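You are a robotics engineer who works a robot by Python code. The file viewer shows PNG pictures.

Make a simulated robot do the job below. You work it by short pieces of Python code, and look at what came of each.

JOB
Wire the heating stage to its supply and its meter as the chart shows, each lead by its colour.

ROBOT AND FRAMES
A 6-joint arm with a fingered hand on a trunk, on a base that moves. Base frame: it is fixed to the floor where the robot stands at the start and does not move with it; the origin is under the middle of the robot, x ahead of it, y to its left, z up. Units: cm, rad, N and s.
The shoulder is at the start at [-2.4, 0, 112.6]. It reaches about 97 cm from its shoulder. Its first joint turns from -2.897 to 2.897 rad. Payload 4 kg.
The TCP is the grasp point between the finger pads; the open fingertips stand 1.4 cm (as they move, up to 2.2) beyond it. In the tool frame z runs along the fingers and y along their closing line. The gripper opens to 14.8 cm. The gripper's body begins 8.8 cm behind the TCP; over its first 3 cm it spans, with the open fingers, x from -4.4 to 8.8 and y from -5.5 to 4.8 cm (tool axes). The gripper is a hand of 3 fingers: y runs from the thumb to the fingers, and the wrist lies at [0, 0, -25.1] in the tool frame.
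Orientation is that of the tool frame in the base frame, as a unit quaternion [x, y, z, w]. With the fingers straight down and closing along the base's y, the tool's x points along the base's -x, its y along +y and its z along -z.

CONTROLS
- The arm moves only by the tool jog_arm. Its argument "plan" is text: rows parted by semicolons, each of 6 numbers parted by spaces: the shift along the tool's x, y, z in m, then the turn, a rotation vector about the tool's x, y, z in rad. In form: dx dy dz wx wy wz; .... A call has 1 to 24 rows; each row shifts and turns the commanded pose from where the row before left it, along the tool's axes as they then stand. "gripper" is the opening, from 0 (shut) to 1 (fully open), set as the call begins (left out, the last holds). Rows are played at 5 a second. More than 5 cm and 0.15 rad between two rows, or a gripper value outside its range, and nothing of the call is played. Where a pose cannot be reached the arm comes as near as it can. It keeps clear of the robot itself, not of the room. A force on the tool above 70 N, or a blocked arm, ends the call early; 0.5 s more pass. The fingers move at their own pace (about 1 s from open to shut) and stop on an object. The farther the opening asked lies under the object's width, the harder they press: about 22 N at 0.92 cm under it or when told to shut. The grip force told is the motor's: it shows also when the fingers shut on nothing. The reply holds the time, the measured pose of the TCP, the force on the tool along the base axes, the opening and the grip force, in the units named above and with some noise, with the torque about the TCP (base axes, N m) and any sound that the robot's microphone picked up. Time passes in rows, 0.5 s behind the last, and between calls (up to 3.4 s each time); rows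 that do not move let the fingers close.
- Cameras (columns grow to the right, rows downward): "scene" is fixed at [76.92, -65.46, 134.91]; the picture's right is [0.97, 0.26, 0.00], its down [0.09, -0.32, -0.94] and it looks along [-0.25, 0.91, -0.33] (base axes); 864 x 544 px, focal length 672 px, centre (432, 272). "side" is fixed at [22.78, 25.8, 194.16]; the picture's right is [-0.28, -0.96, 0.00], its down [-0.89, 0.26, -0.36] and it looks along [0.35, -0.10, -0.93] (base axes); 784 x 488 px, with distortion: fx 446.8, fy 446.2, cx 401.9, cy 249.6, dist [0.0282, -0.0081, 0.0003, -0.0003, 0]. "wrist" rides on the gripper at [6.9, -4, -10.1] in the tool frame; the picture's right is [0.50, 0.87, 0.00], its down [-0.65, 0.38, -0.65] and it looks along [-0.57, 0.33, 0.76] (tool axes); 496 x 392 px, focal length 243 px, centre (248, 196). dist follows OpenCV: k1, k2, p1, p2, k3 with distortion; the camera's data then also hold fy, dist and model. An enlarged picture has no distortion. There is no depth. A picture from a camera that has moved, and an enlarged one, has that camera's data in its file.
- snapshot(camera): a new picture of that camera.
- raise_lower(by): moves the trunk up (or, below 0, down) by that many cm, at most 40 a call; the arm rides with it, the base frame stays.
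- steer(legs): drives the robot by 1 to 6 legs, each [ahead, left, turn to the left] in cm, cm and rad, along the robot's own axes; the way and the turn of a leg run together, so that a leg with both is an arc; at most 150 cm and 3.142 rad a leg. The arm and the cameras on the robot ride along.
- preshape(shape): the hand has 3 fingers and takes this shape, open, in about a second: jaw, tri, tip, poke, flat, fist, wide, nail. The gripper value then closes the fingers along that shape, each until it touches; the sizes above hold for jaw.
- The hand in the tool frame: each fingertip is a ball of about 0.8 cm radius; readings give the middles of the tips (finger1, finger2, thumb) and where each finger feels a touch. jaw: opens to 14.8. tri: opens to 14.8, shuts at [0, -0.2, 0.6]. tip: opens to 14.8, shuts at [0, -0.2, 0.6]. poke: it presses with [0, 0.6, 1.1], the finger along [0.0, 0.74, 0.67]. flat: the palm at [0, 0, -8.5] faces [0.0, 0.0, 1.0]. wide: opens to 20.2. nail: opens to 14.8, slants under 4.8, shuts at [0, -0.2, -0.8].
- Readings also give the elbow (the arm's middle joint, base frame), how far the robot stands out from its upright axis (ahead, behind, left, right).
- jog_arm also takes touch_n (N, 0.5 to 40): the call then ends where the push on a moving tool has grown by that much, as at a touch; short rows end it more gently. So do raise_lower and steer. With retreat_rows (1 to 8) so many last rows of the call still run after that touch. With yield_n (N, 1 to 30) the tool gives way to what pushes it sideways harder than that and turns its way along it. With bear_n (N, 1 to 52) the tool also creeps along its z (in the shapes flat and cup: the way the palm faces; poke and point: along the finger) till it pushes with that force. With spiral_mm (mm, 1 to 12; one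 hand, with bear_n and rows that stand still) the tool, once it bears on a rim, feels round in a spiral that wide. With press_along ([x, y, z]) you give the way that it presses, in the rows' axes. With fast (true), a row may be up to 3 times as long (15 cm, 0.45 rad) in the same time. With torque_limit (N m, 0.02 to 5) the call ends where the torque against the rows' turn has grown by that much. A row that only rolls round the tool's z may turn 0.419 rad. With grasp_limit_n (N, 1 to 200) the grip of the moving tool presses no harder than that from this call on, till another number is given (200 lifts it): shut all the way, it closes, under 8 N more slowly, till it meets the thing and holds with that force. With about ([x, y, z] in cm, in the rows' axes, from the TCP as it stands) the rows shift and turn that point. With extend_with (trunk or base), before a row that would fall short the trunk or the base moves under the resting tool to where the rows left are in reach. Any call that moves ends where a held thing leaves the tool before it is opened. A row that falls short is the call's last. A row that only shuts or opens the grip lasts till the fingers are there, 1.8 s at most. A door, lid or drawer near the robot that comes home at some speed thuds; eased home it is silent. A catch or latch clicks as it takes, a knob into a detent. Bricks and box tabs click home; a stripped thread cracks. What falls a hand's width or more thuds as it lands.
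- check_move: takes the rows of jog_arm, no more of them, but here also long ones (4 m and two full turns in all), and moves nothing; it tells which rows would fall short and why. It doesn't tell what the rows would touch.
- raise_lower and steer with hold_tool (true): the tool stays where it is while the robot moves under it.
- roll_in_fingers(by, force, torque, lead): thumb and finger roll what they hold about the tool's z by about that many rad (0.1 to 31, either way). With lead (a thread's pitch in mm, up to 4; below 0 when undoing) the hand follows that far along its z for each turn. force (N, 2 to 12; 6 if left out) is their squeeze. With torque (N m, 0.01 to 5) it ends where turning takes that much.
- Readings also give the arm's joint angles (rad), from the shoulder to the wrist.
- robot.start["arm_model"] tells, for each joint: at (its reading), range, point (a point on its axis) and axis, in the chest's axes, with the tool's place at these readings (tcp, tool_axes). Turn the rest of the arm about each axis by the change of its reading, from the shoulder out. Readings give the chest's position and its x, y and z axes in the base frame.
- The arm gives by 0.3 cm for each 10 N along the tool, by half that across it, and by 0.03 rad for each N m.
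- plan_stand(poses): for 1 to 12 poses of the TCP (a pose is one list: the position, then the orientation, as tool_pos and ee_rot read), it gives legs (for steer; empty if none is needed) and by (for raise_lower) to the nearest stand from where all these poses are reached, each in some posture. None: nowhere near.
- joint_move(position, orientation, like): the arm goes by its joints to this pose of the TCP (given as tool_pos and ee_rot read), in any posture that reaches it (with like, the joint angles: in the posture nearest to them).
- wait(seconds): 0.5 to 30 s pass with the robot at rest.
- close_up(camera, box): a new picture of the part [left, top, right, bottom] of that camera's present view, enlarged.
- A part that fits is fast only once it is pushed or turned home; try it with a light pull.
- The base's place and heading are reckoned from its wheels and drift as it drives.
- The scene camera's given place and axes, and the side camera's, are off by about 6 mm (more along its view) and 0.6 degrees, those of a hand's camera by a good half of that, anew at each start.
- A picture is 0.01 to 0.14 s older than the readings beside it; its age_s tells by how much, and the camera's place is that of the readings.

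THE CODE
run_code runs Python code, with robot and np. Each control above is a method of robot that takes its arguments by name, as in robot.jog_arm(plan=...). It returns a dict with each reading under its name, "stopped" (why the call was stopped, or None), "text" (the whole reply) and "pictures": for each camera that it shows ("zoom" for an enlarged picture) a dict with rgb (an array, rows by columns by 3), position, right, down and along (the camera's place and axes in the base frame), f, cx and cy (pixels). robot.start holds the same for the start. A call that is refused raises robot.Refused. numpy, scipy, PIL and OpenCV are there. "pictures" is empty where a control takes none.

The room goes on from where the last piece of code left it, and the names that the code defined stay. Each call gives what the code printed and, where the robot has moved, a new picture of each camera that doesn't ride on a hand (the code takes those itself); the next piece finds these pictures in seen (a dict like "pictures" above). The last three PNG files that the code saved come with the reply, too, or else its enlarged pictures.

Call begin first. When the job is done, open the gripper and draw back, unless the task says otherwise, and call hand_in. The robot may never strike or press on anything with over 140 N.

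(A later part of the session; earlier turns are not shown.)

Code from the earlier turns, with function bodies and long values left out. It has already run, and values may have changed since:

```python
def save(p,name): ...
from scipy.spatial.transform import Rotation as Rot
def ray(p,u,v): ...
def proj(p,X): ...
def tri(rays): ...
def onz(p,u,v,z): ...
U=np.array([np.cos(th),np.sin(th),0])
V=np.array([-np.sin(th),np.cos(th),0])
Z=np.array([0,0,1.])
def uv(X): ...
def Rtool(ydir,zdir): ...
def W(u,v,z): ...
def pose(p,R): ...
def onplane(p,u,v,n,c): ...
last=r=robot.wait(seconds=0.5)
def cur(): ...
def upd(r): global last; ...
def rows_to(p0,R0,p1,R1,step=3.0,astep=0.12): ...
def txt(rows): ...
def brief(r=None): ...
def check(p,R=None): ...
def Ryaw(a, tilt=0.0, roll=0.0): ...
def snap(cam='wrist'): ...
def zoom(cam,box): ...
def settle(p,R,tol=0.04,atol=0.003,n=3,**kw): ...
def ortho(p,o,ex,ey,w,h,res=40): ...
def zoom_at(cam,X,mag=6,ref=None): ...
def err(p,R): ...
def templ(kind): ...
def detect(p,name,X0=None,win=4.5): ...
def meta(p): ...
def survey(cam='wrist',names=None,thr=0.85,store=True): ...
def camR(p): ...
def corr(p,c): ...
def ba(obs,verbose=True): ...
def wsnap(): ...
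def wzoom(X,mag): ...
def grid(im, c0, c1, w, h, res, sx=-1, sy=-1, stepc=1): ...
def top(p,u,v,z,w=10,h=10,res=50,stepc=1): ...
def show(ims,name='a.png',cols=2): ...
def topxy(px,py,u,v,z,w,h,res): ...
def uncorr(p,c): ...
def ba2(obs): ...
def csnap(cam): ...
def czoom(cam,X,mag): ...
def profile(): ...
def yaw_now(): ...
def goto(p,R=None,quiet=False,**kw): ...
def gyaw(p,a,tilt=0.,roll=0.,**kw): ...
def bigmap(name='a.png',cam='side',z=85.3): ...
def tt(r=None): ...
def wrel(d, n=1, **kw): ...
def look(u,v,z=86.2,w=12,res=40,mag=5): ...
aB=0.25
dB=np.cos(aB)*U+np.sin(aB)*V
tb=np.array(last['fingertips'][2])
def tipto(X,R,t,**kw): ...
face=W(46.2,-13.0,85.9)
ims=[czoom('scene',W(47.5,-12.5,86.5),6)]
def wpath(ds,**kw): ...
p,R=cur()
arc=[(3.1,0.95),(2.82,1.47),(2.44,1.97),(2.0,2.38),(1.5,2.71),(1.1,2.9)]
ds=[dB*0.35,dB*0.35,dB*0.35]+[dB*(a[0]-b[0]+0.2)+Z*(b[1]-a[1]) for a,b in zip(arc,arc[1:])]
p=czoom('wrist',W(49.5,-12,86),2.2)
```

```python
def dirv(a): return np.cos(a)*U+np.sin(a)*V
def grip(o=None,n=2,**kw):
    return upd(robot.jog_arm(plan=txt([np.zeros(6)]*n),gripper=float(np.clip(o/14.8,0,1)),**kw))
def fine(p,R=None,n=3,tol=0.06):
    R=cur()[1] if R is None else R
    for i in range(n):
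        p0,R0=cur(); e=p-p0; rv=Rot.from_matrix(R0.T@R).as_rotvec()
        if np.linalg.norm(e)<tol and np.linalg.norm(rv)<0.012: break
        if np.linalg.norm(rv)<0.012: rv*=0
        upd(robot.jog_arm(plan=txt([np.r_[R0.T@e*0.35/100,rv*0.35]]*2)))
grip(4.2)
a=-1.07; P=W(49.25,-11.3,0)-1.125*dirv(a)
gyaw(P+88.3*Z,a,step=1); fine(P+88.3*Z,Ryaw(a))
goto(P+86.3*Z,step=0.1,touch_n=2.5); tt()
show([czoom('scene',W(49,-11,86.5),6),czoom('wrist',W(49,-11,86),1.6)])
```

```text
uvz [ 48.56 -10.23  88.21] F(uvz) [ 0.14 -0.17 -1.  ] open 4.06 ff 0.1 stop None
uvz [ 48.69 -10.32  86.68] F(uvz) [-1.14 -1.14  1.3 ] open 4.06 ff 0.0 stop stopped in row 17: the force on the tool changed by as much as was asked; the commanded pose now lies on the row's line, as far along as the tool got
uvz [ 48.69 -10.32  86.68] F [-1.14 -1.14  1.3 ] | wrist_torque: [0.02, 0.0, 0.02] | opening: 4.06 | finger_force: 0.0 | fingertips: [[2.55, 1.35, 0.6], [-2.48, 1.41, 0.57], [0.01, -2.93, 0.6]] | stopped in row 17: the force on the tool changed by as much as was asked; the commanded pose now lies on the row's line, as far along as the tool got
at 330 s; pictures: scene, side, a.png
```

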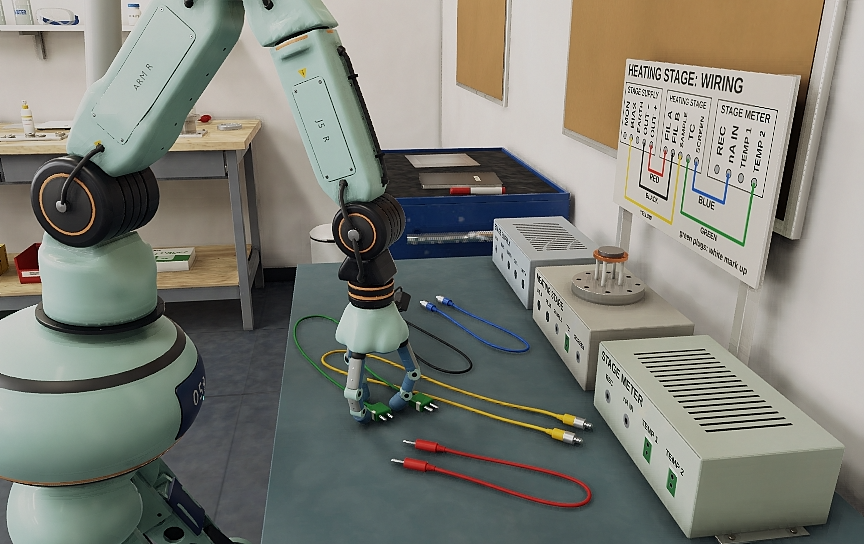

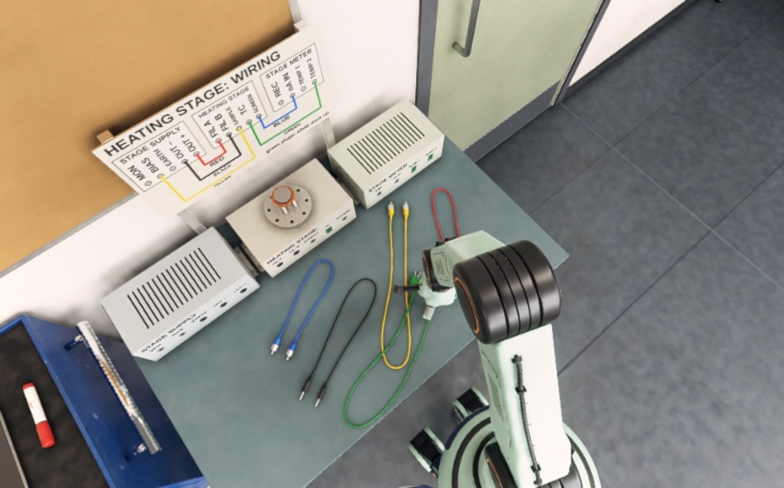

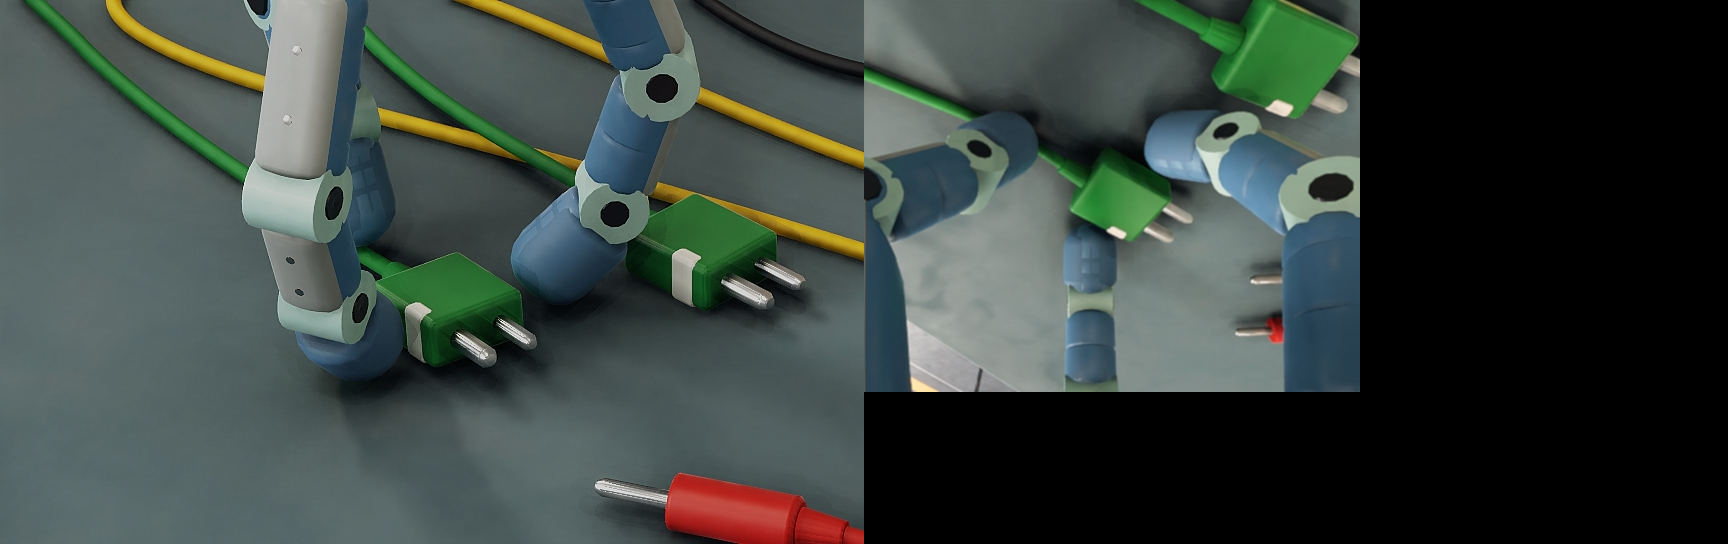

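```python
wrel((0,0,-0.4),8,touch_n=4); upd(robot.wait(seconds=.5)); tt()
ims=[czoom('wrist',W(49,-11,86),2.2)]
p,R=cur()
if p[2]<86.55: wrel((0,0,86.58-p[2]),2)
for o in (3.2,2.7,2.3):
    grip(o,3,grasp_limit_n=8); tt(); ims.append(czoom('wrist',W(49,-11,86),2.2))
show(ims)
```

```text
uvz [ 48.84 -10.43  86.72] F [-0.09  0.06  2.59] | wrist_torque: [0.05, 0.05, 0.0] | opening: 4.04 | finger_force: 0.0 | fingertips: [[2.55, 1.35, 0.6], [-2.48, 1.41, 0.57], [0.01, -2.93, 0.6]]
uvz [ 48.79 -10.36  86.94] F [ 0.28 -0.12  1.27] | wrist_torque: [0.07, 0.03, 0.01] | opening: 3.12 | finger_force: 0.1 | fingertips: [[2.11, 1.28, 0.66], [-2.09, 1.28, 0.59], [-0.07, -2.4, 0.57]]
uvz [ 48.79 -10.35  86.92] F [ 0.25 -0.22  2.39] | wrist_torque: [-0.03, 0.03, 0.01] | opening: 2.65 | finger_force: 0.0 | fingertips: [[1.99, 1.06, 0.63], [-1.86, 1.07, 0.57], [-0.05, -2.04, 0.48]] | touch: [[1.29, 1.0, 0.59], [-1.25, 1.14, 0.57], [-0.04, -1.67, 1.27]]
uvz [ 48.85 -10.34  86.92] F [ 0.31 -0.21  2.67] | wrist_torque: [0.04, 0.02, 0.0] | opening: 2.57 | finger_force: 6.4 | fingertips: [[1.77, 0.92, 0.47], [-1.83, 0.92, 0.59], [0.0, -1.76, 0.56]] | touch: [[1.32, 1.01, 0.61], [-1.18, 0.91, 0.5], [0.03, -1.47, 1.02]]
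at 336 s; pictures: scene, side, a.png
```

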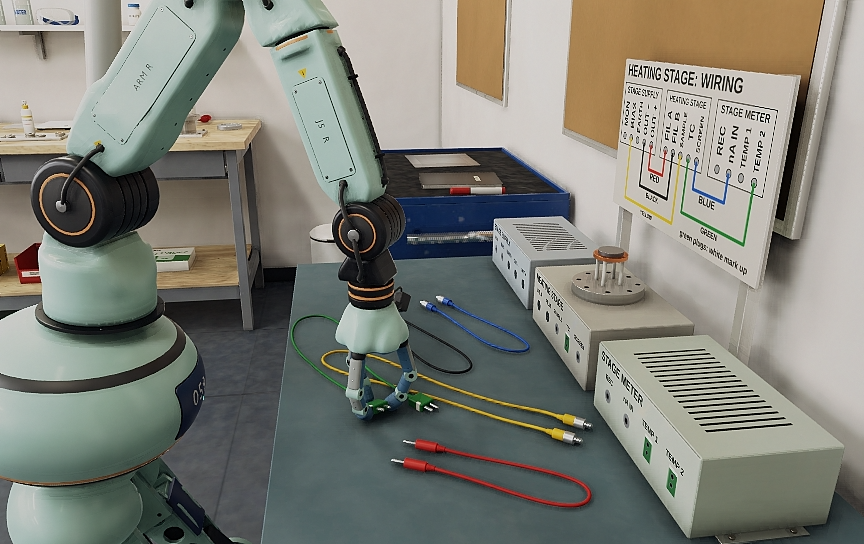

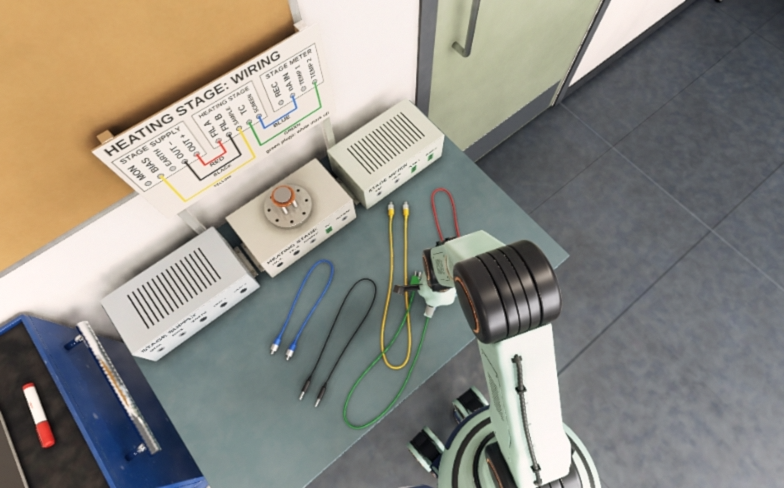

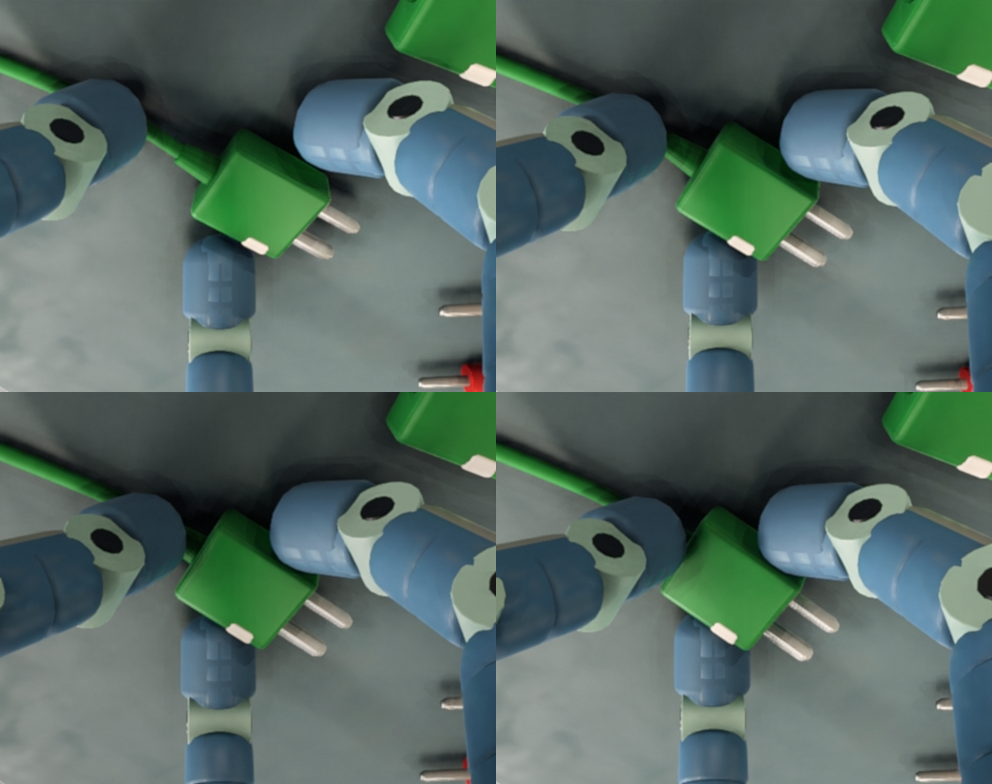

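```python
a1=czoom('scene',W(49,-11,86.5),6)
wrel((0,0,2),5); upd(robot.wait(seconds=1)); tt()
show([a1,czoom('scene',W(49,-11,88),6),czoom('wrist',W(49,-11,88),2.2),czoom('side',W(49,-11,88),6)])
```

```text
uvz [ 48.56 -10.24  88.62] F [-0.18  0.02 -0.29] | wrist_torque: [0.02, -0.01, 0.02] | opening: 2.24 | finger_force: 0.1 | fingertips: [[1.76, 1.13, 0.75], [-1.75, 1.14, 0.68], [0.02, -2.01, 0.58]] | touch: [[1.36, 1.06, 0.7], [-1.23, 1.11, 0.69], -]
at 338 s; pictures: scene, side, a.png
```

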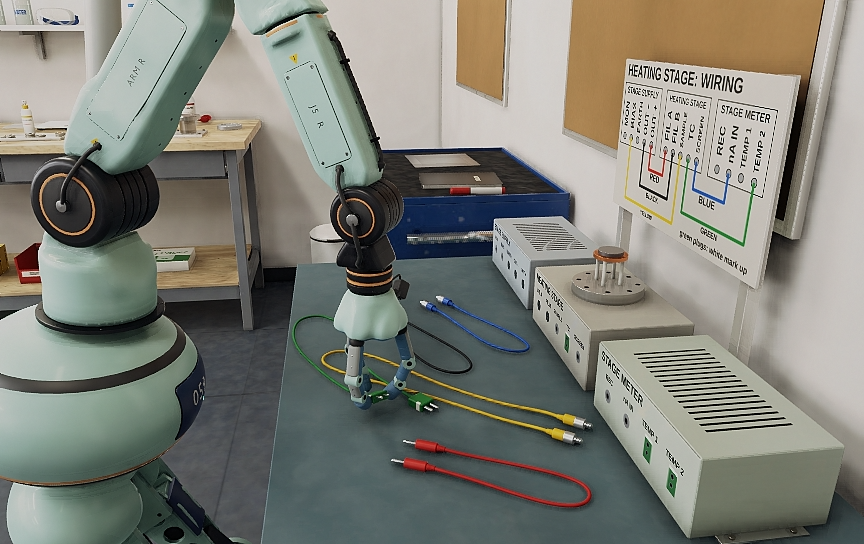

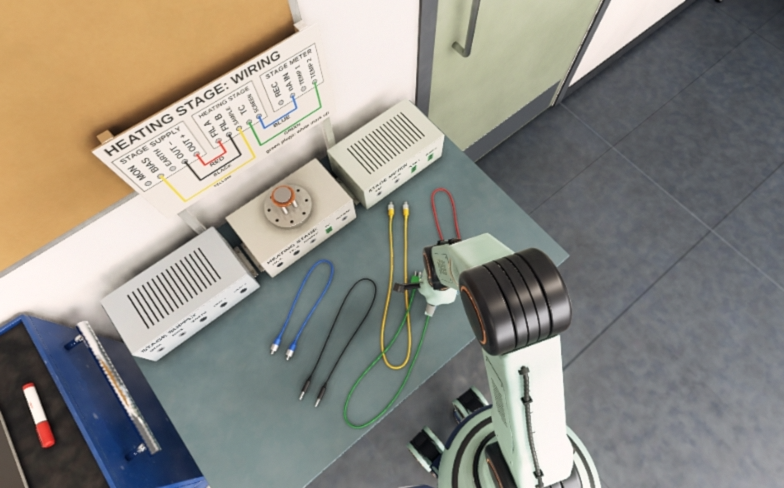

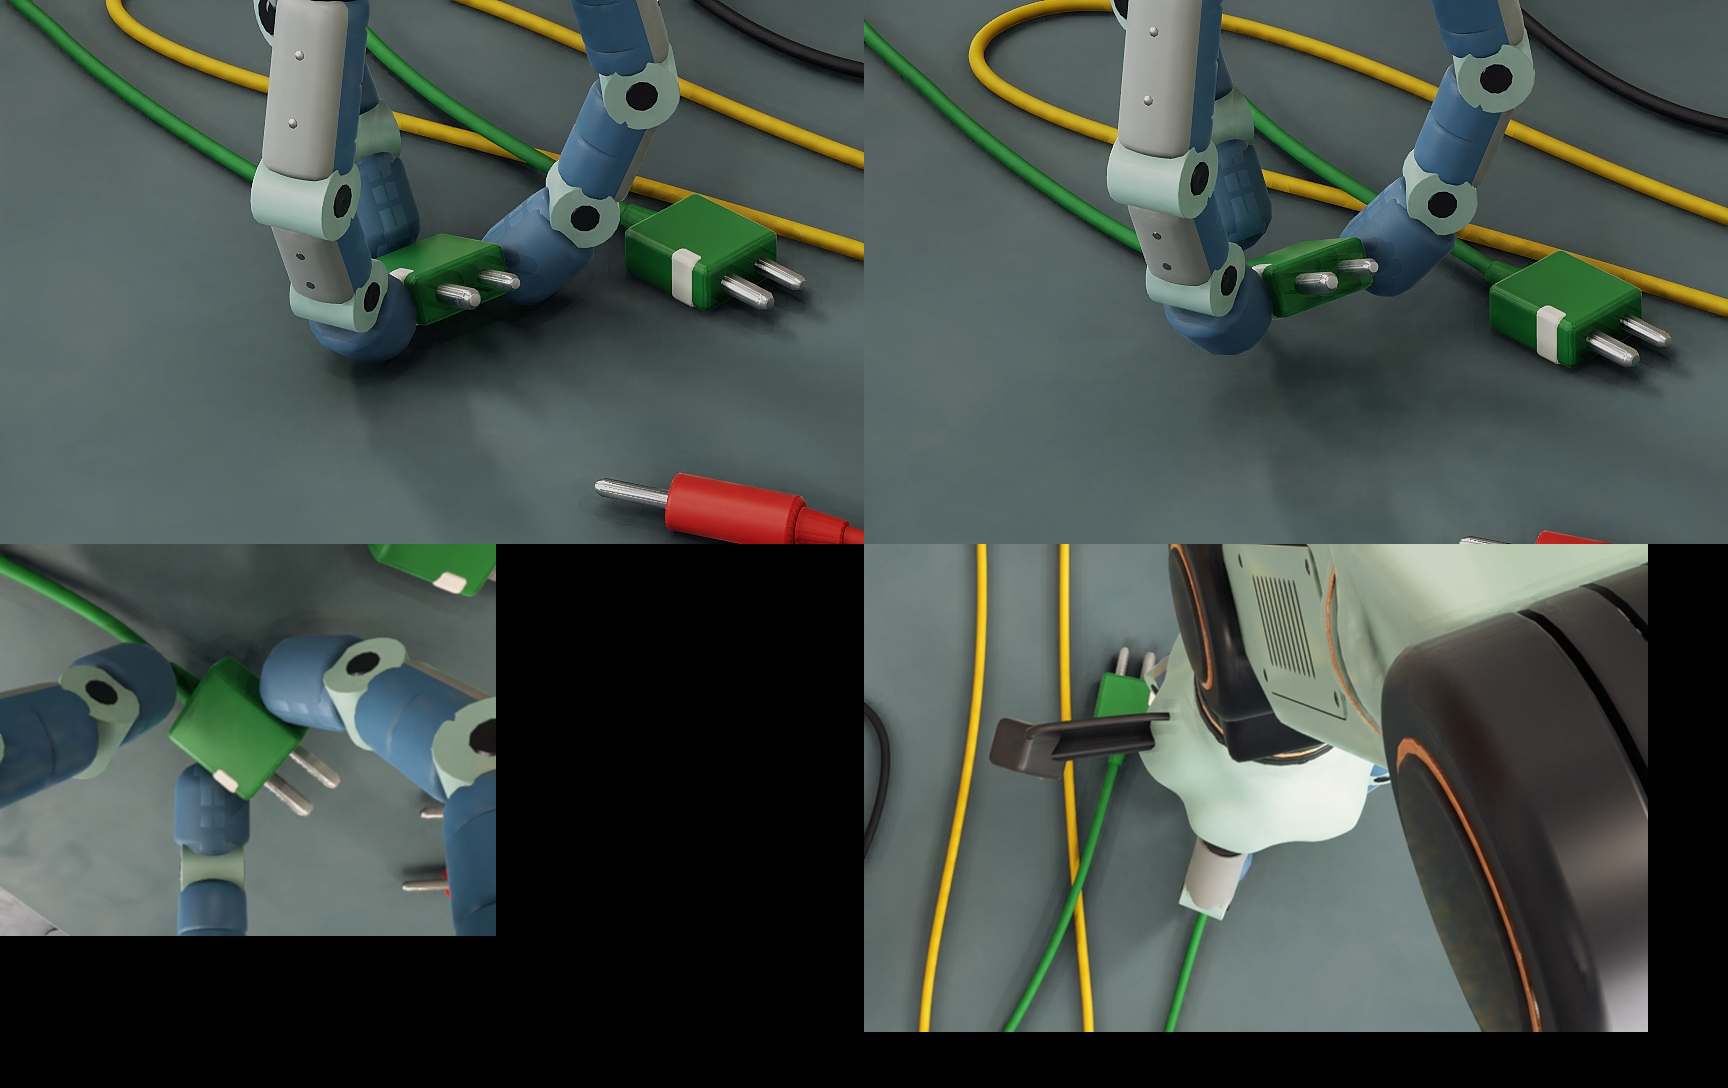

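```python
grip(2.1,2)
goto(W(43,-14,88.4),Ryaw(-1.6),step=1)
goto(W(38.5,-19,88.2),Ryaw(-1.72),step=1); tt()
p=csnap('wrist')
show([top(p,37,-20,85,14,14,38),top(czoom('scene',W(37,-20,85),4),37,-20,85,14,14,38)])
```

```text
uvz [ 43.16 -13.94  88.25] F(uvz) [ 0.59 -0.91 -0.8 ] open 2.17 ff 0.0 stop None
uvz [ 38.64 -19.19  88.49] F(uvz) [-0.03 -0.32  0.1 ] open 2.2 ff 0.1 stop None
uvz [ 38.64 -19.19  88.49] F [-0.03 -0.32  0.1 ] | wrist_torque: [-0.03, -0.04, -0.05] | opening: 2.2 | finger_force: 0.1 | fingertips: [[1.69, 1.03, 0.59], [-1.68, 1.03, 0.55], [0.02, -1.92, 0.6]] | touch: [[1.32, 0.99, 0.67], [-1.23, 0.96, 0.63], -]
at 343 s; pictures: scene, side, a.png
```

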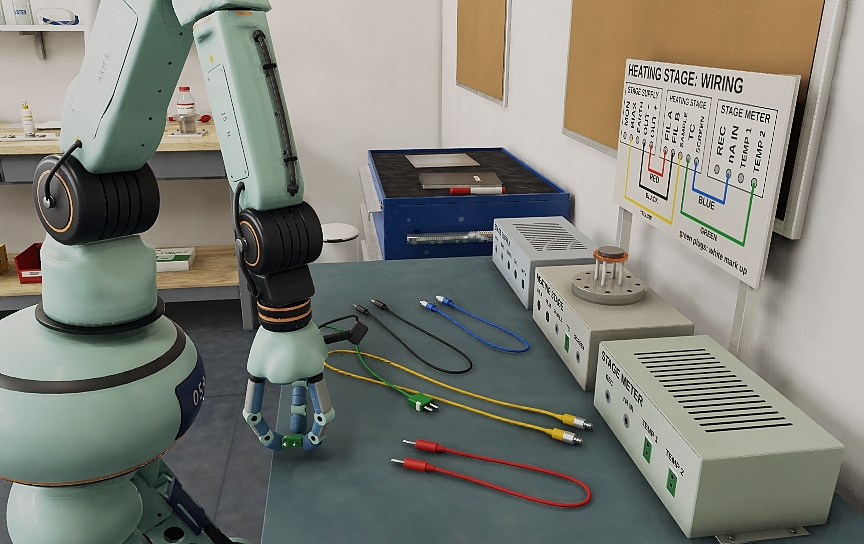

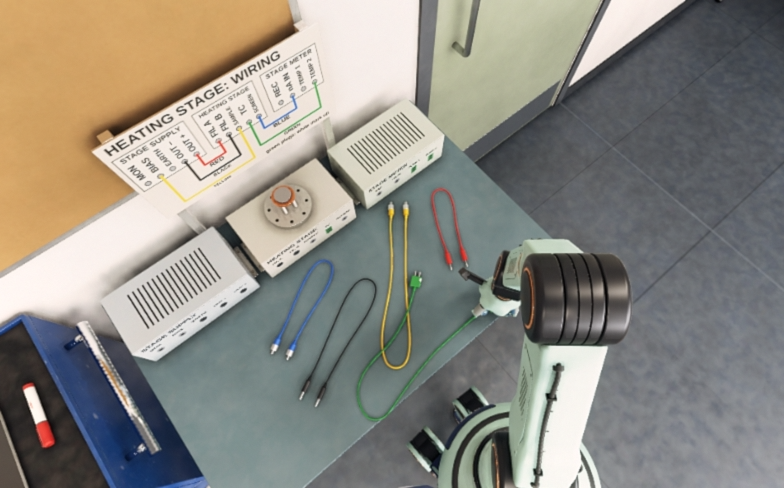

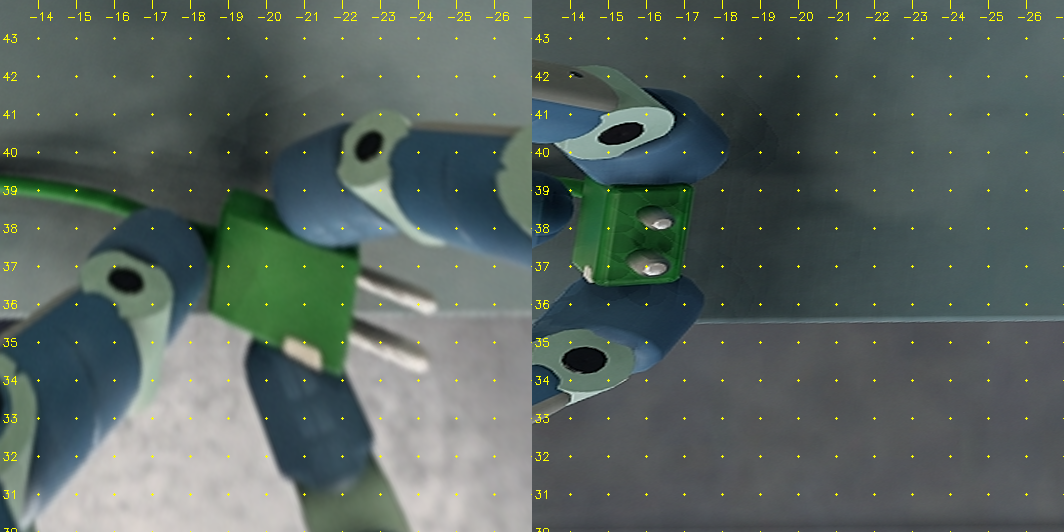

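```python
PIN=np.array([0,1.03,0.6])
R=Ryaw(-1.66,-0.3)
tipto(W(36.5,-22,87.0),R,PIN,step=0.7); fine(W(36.5,-22,87.0)-R@PIN,R)
tipto(W(36.5,-22,85.6),R,PIN,step=0.1,touch_n=2.5); tt()
a1=czoom('scene',W(36.5,-22,86),6)
grip(2.7,2); grip(3.6,2); tt()
wrel((0,0,4),8)
gyaw(W(37.5,-22,91),-1.66,gripper=0.6)
show([a1,czoom('scene',W(36.5,-22,86),6),top(czoom('wrist',W(36.5,-22,86),2),36.5,-22,86.2,8,8,64),top(czoom('scene',W(36.5,-22,86),6),36.5,-22,85,8,8,64)])
```

```text
uvz [ 36.49 -21.08  87.68] F(uvz) [ 0.05 -0.13  0.8 ] open 2.13 ff 0.1 stop None
uvz [ 36.43 -21.14  86.76] F(uvz) [0.37 0.6  0.9 ] open 2.16 ff 0.1 stop stopped in row 12: the force on the tool changed by as much as was asked; the commanded pose now lies on the row's line, as far along as the tool got
uvz [ 36.43 -21.14  86.76] F [0.37 0.6  0.9 ] | wrist_torque: [0.0, 0.03, -0.01] | opening: 2.16 | finger_force: 0.1 | fingertips: [[1.64, 0.9, 0.64], [-1.71, 0.91, 0.58], [0.02, -1.92, 0.6]] | touch: [[1.28, 0.97, 0.6], [-1.32, 0.92, 0.59], -] | stopped in row 12: the force on the tool changed by as much as was asked; the commanded pose now lies on the row's line, as far along as the tool got
uvz [ 36.44 -21.14  86.76] F [ 0.1   0.05 -0.09] | wrist_torque: [0.02, 0.0, 0.0] | opening: 3.55 | finger_force: 0.0 | fingertips: [[1.81, 1.41, 0.35], [-1.81, 1.37, 0.39], [0.02, -2.65, 0.63]] | touch: [[1.28, 1.41, 0.4], [-1.26, 1.38, 0.42], -]
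uvz [ 37.55 -22.11  91.01] F(uvz) [ 0.96  0.46 -0.1 ] open 8.83 ff 0.0 stop None
at 354 s; pictures: scene, side, a.png
```

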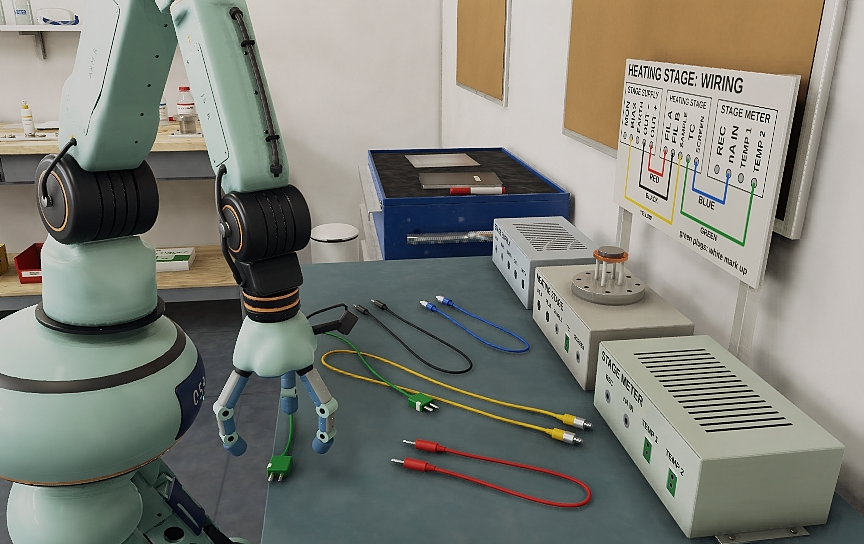

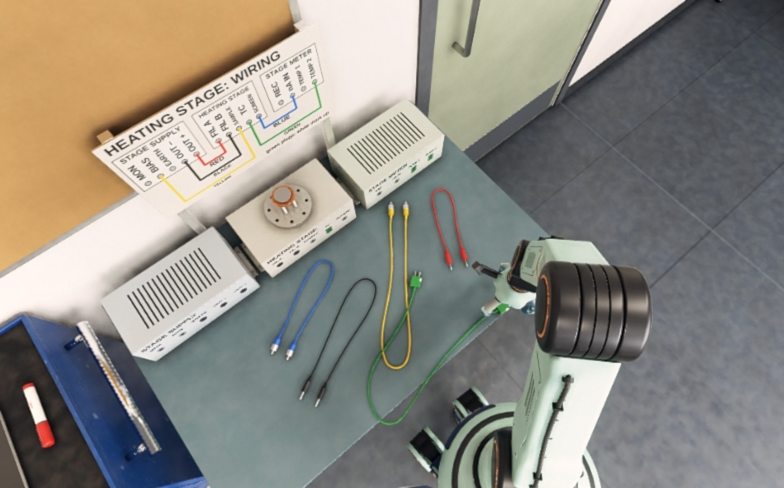

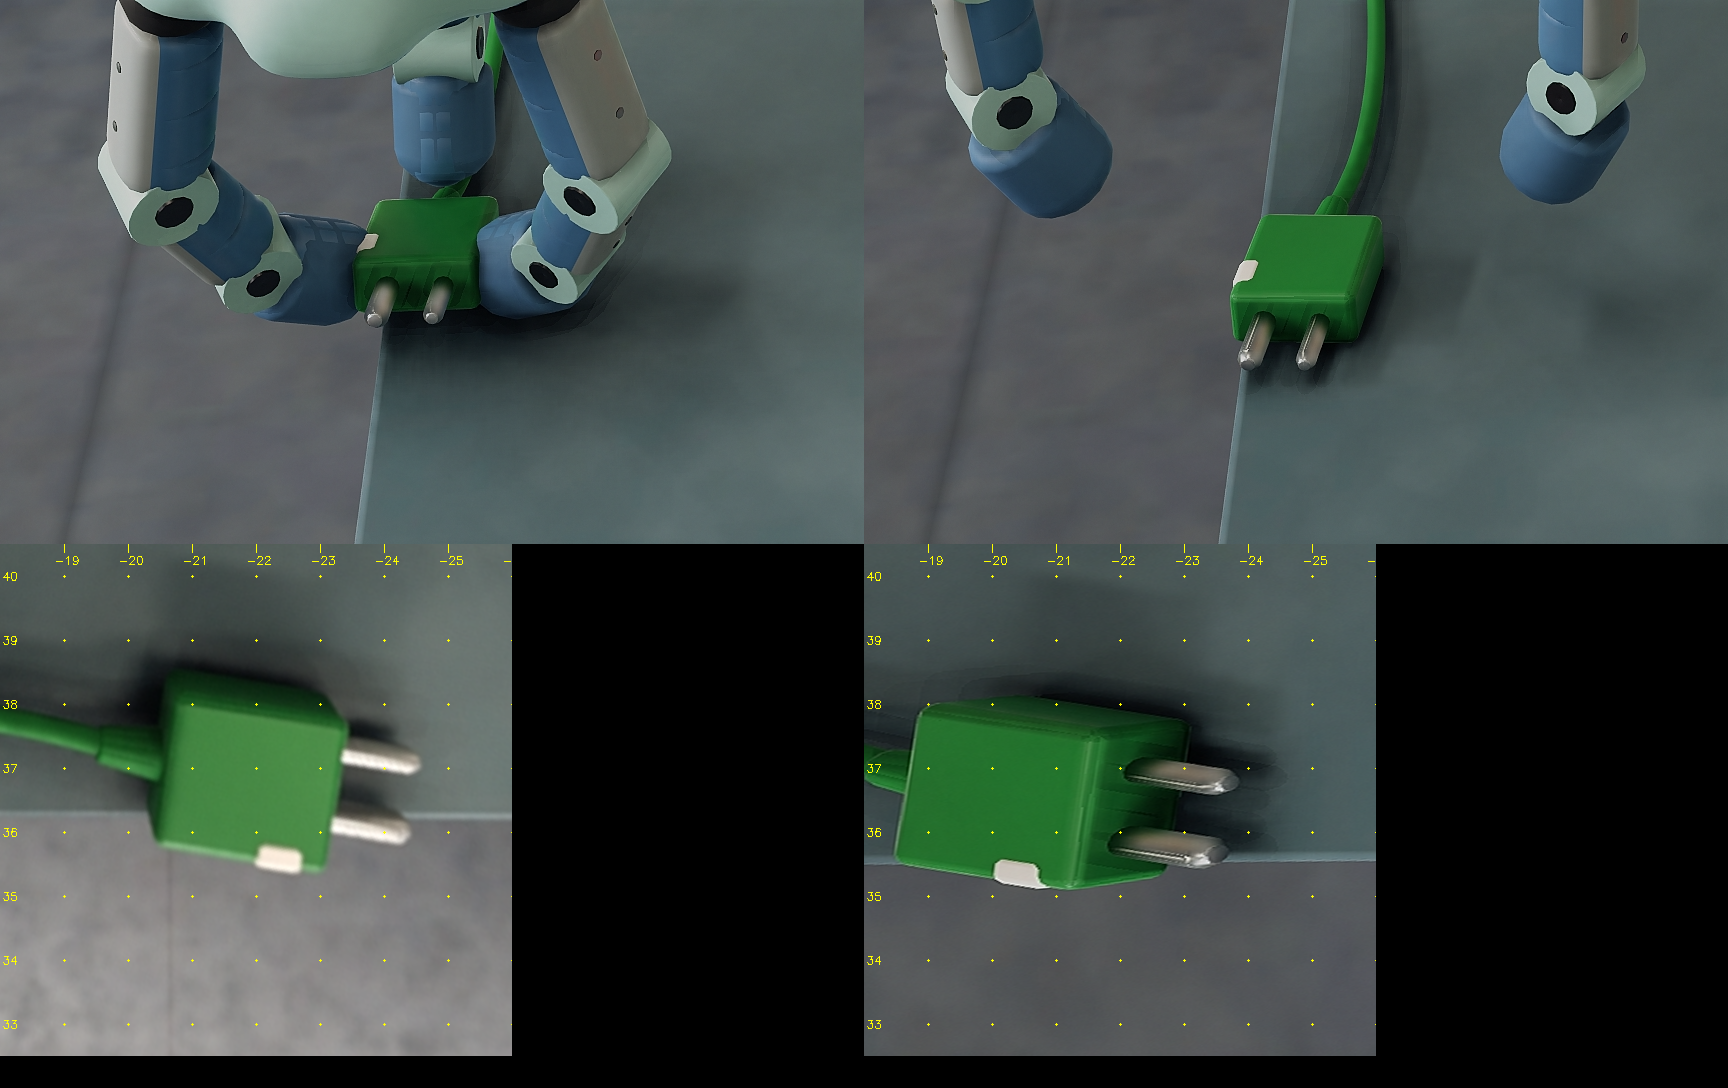

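```python
upd(robot.preshape(shape='poke')); print(last['fingertips'])
PK=np.array([0,0.15,0.57]); R=Ryaw(-1.66)
tipto(W(39.4,-22.0,88.5),R,PK,step=1)
tipto(W(39.3,-22.0,86.15),R,PK,step=0.4,touch_n=3)
ims=[]
for u in (38.7,38.45):
    tipto(W(u,-21.9,86.15),R,PK,step=0.1); ims.append(top(czoom('scene',W(36.5,-22,86),6),36.5,-22,85,8,8,64))
show(ims)
```

```text
[[1.56, 0.85, -3.1], [-1.48, 0.83, -2.95], [0.04, 0.23, 0.55]]
uvz [ 39.47 -21.69  89.06] F(uvz) [-0.26 -0.1   0.5 ] open 0.0 ff 0.1 stop None
uvz [ 39.4  -22.06  86.68] F(uvz) [0.26 0.1  0.4 ] open 0.0 ff 0.0 stop None
uvz [ 38.58 -21.72  86.71] F(uvz) [-0.03  0.45  1.  ] open 0.0 ff 0.0 stop None
uvz [ 38.53 -21.69  86.66] F(uvz) [ 0.28 -0.12  0.3 ] open 0.0 ff 0.0 stop None
at 361 s; pictures: scene, side, a.png
```

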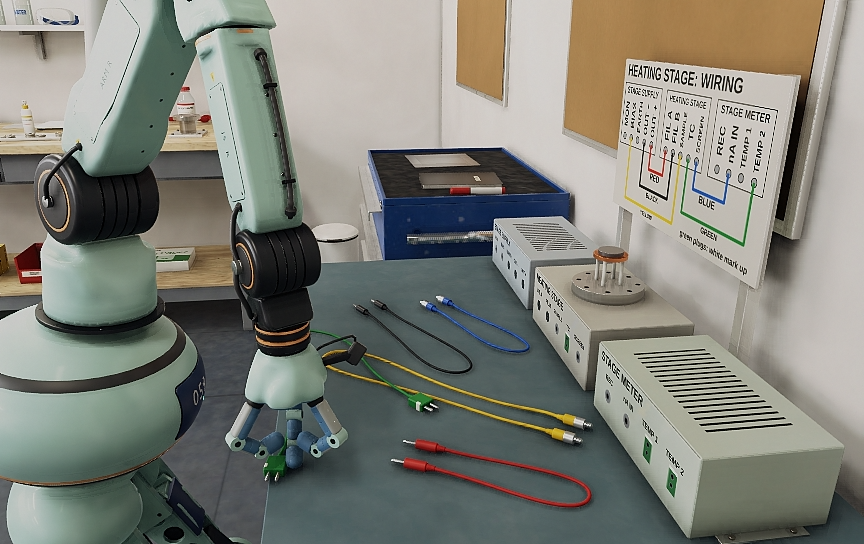

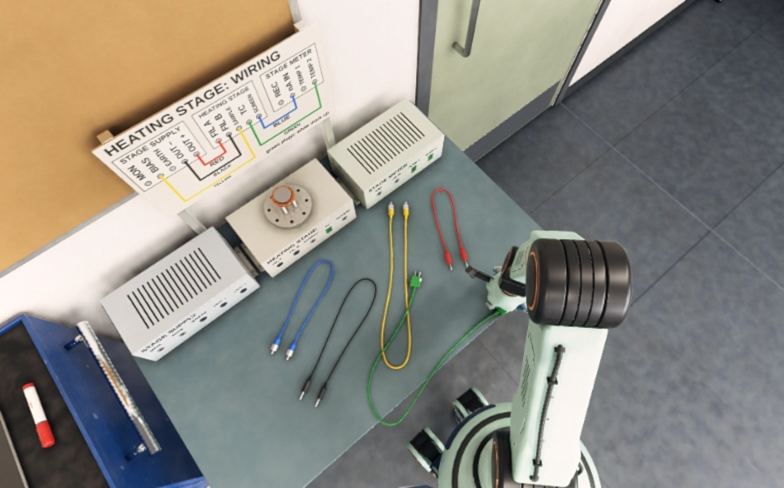

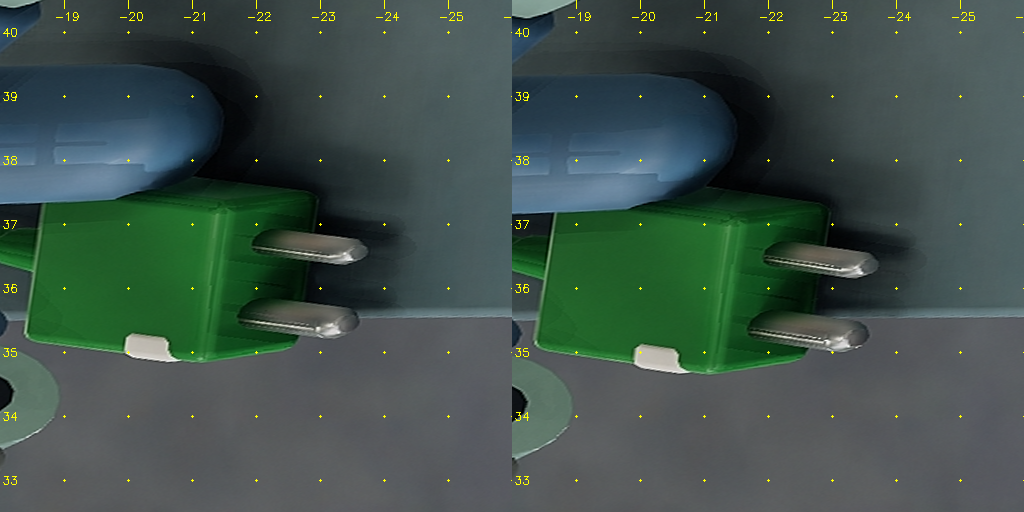

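```python
wrel((-0.2,0,0),3); a1=top(czoom('scene',W(36.5,-22,86),6),36.5,-22,85,8,8,64); brief()
wrel((0.6,0,0),2); wrel((0,0,4),4)
a2=top(czoom('scene',W(36.5,-22,86),6),36.5,-22,85,8,8,64)
R=Ryaw(-0.13,0.25)
print(check(W(32.5,-21.5,90)-R@PK,R))
gyaw(W(32.5,-21.5,90)-R@PK,-0.13,0.25,step=1.5)
tipto(W(33.3,-21.4,83.9),R,PK,step=0.7,touch_n=4); tt(); print(last['joint angles'],last['elbow'])
show([a1,a2,czoom('scene',W(35.5,-22,86),4),csnap('wrist')])
```

```text
uvz [ 38.19 -21.6   86.78] F(uvz) [ 0.67  0.8  -0.2 ] open 0.0 ff 0.2 stop None
would fall short: row 4 (row 4: joint 3 at its end (1 is at the shoulder); short by 1.2 cm and 0.244 rad; the last pose is in reach with the trunk moved by -5.0 cm; with extend_with the robot looks for a place from which the rows are in reach)
fingertips at the last pose, as now bent (base frame): [[37.9, -5.4, 93.7], [38.7, -8.6, 93.7], [38.4, -7.1, 89.8]]
uvz [ 33.36 -21.94  90.4 ] F(uvz) [ 0.85 -0.04  0.4 ] open 0.0 ff 0.1 stop None
SHORT by 1.24 [0.997, 0.271, 0.0, 2.559, 1.225, 0.267, -1.824]
uvz [ 33.41 -21.82  88.3 ] F(uvz) [0.97 0.24 0.2 ] open 0.0 ff 0.0 stop None
SHORT by 3.93 [0.993, 0.347, 0.0, 2.557, 1.494, 0.262, -2.173]
uvz [ 33.41 -21.82  88.3 ] F [0.97 0.24 0.2 ] | wrist_torque: [0.01, 0.01, -0.02] | opening: 0.0 | finger_force: 0.0 | fingertips: [[1.71, 1.0, -3.17], [-1.57, 0.9, -3.19], [-0.03, -0.02, 0.62]] | out of reach, approached as far as the arm can: row 4 (row 4: joint 3 at its end (1 is at the shoulder); short by 0.8 cm and 0.035 rad)
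[0.993, 0.347, 0.0, 2.557, 1.494, 0.262, -2.173] [28.1, -0.04, 146.11]
at 368 s; pictures: scene, side, a.png
```

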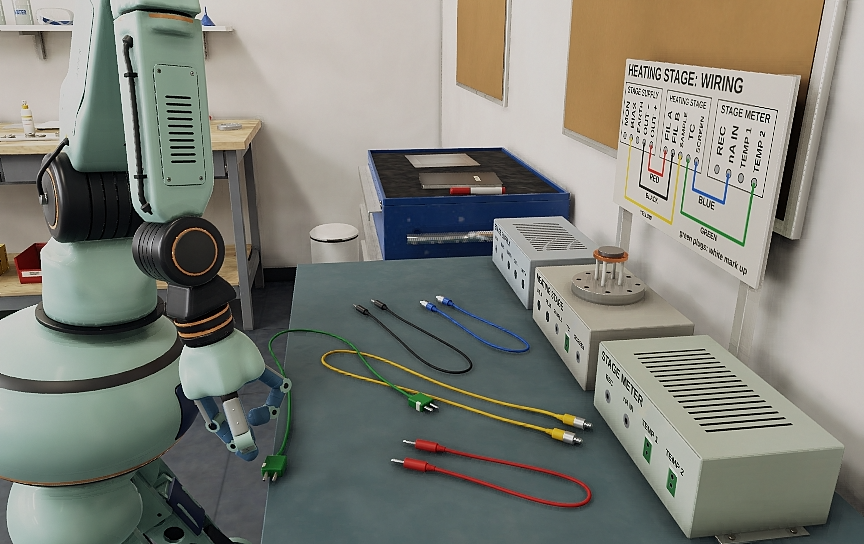

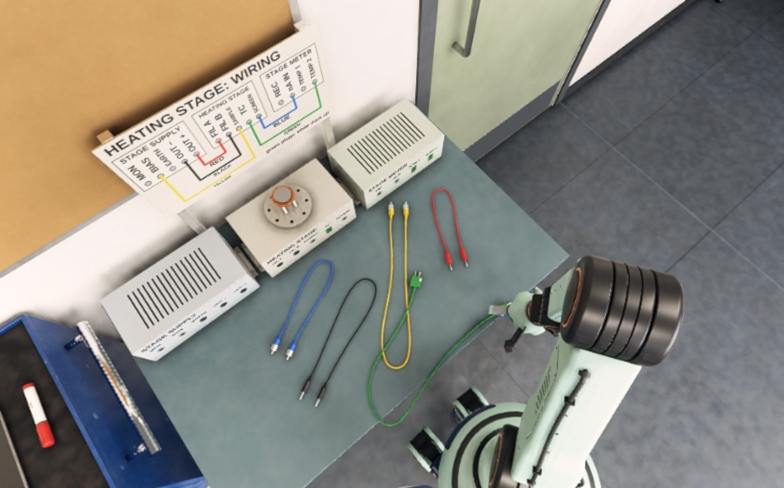

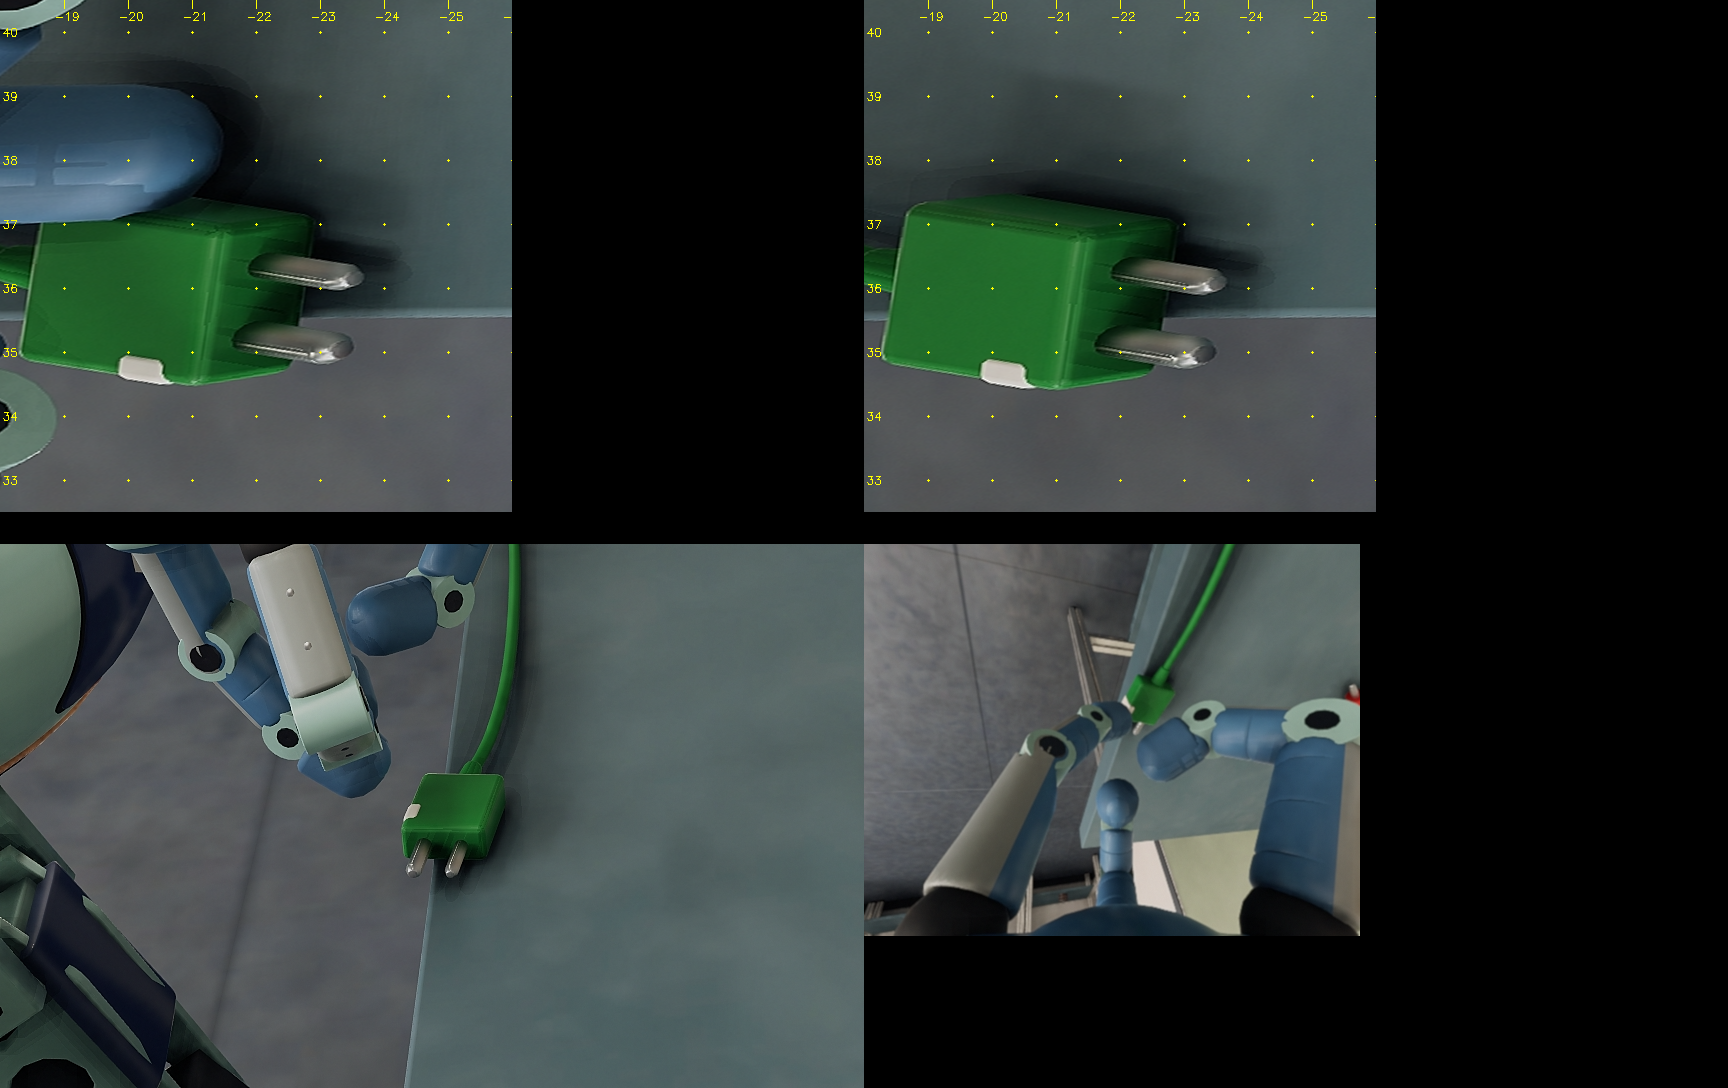

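```python
wrel((0,-1,3),3)
upd(robot.steer(legs=[[-9,0,0]],touch_n=10)); print(last['robot x, y, heading']); brief()
R=Ryaw(-0.13,0.25)
print(check(W(33.3,-27,83.9)-R@PK,R))
tipto(W(32.5,-26.5,89),R,PK,step=1.5)
tipto(W(33.3,-26.5,84.0),R,PK,step=0.7,touch_n=4)
tipto(W(35.2,-26.5,84.0),R,PK,step=0.1,touch_n=2.5); tt()
p,R0=cur(); print('ball',uv(p+R0@np.array(last['fingertips'][2])))
show([czoom('scene',W(35.5,-22,86),4),csnap('wrist')])
```

```text
[4.49, 5.33, 0.399]
uvz [ 24.92 -22.59  91.48] F(uvz) [ 0.6   0.39 -1.3 ] open 0.0 ff 0.0 stop None
every row is in reach
fingertips at the last pose, as now bent (base frame): [[40.6, -10.2, 87.8], [41.4, -13.4, 87.7], [41.0, -11.9, 83.8]]
uvz [ 32.07 -26.58  89.54] F(uvz) [-0.35 -0.07 -0.2 ] open 0.0 ff 0.1 stop None
uvz [ 32.94 -26.46  84.5 ] F(uvz) [-0.3  -0.96  0.  ] open 0.0 ff 0.0 stop None
uvz [ 34.83 -26.5   84.63] F(uvz) [-1.6  -0.94 -0.3 ] open 0.0 ff 0.0 stop stopped in row 20: the force on the tool changed by as much as was asked; the commanded pose now lies on the row's line, as far along as the tool got
uvz [ 34.83 -26.5   84.63] F [-1.6  -0.94 -0.3 ] | wrist_torque: [-0.06, 0.03, 0.0] | opening: 0.0 | finger_force: 0.0 | fingertips: [[1.71, 1.0, -3.17], [-1.57, 0.9, -3.19], [0.01, -0.16, 0.58]] | touch: [-, -, [0.11, 0.45, 0.82]] | stopped in row 20: the force on the tool changed by as much as was asked; the commanded pose now lies on the row's line, as far along as the tool got
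ball [ 34.82 -26.48  84.03]
at 380 s; pictures: scene, side, a.png
```

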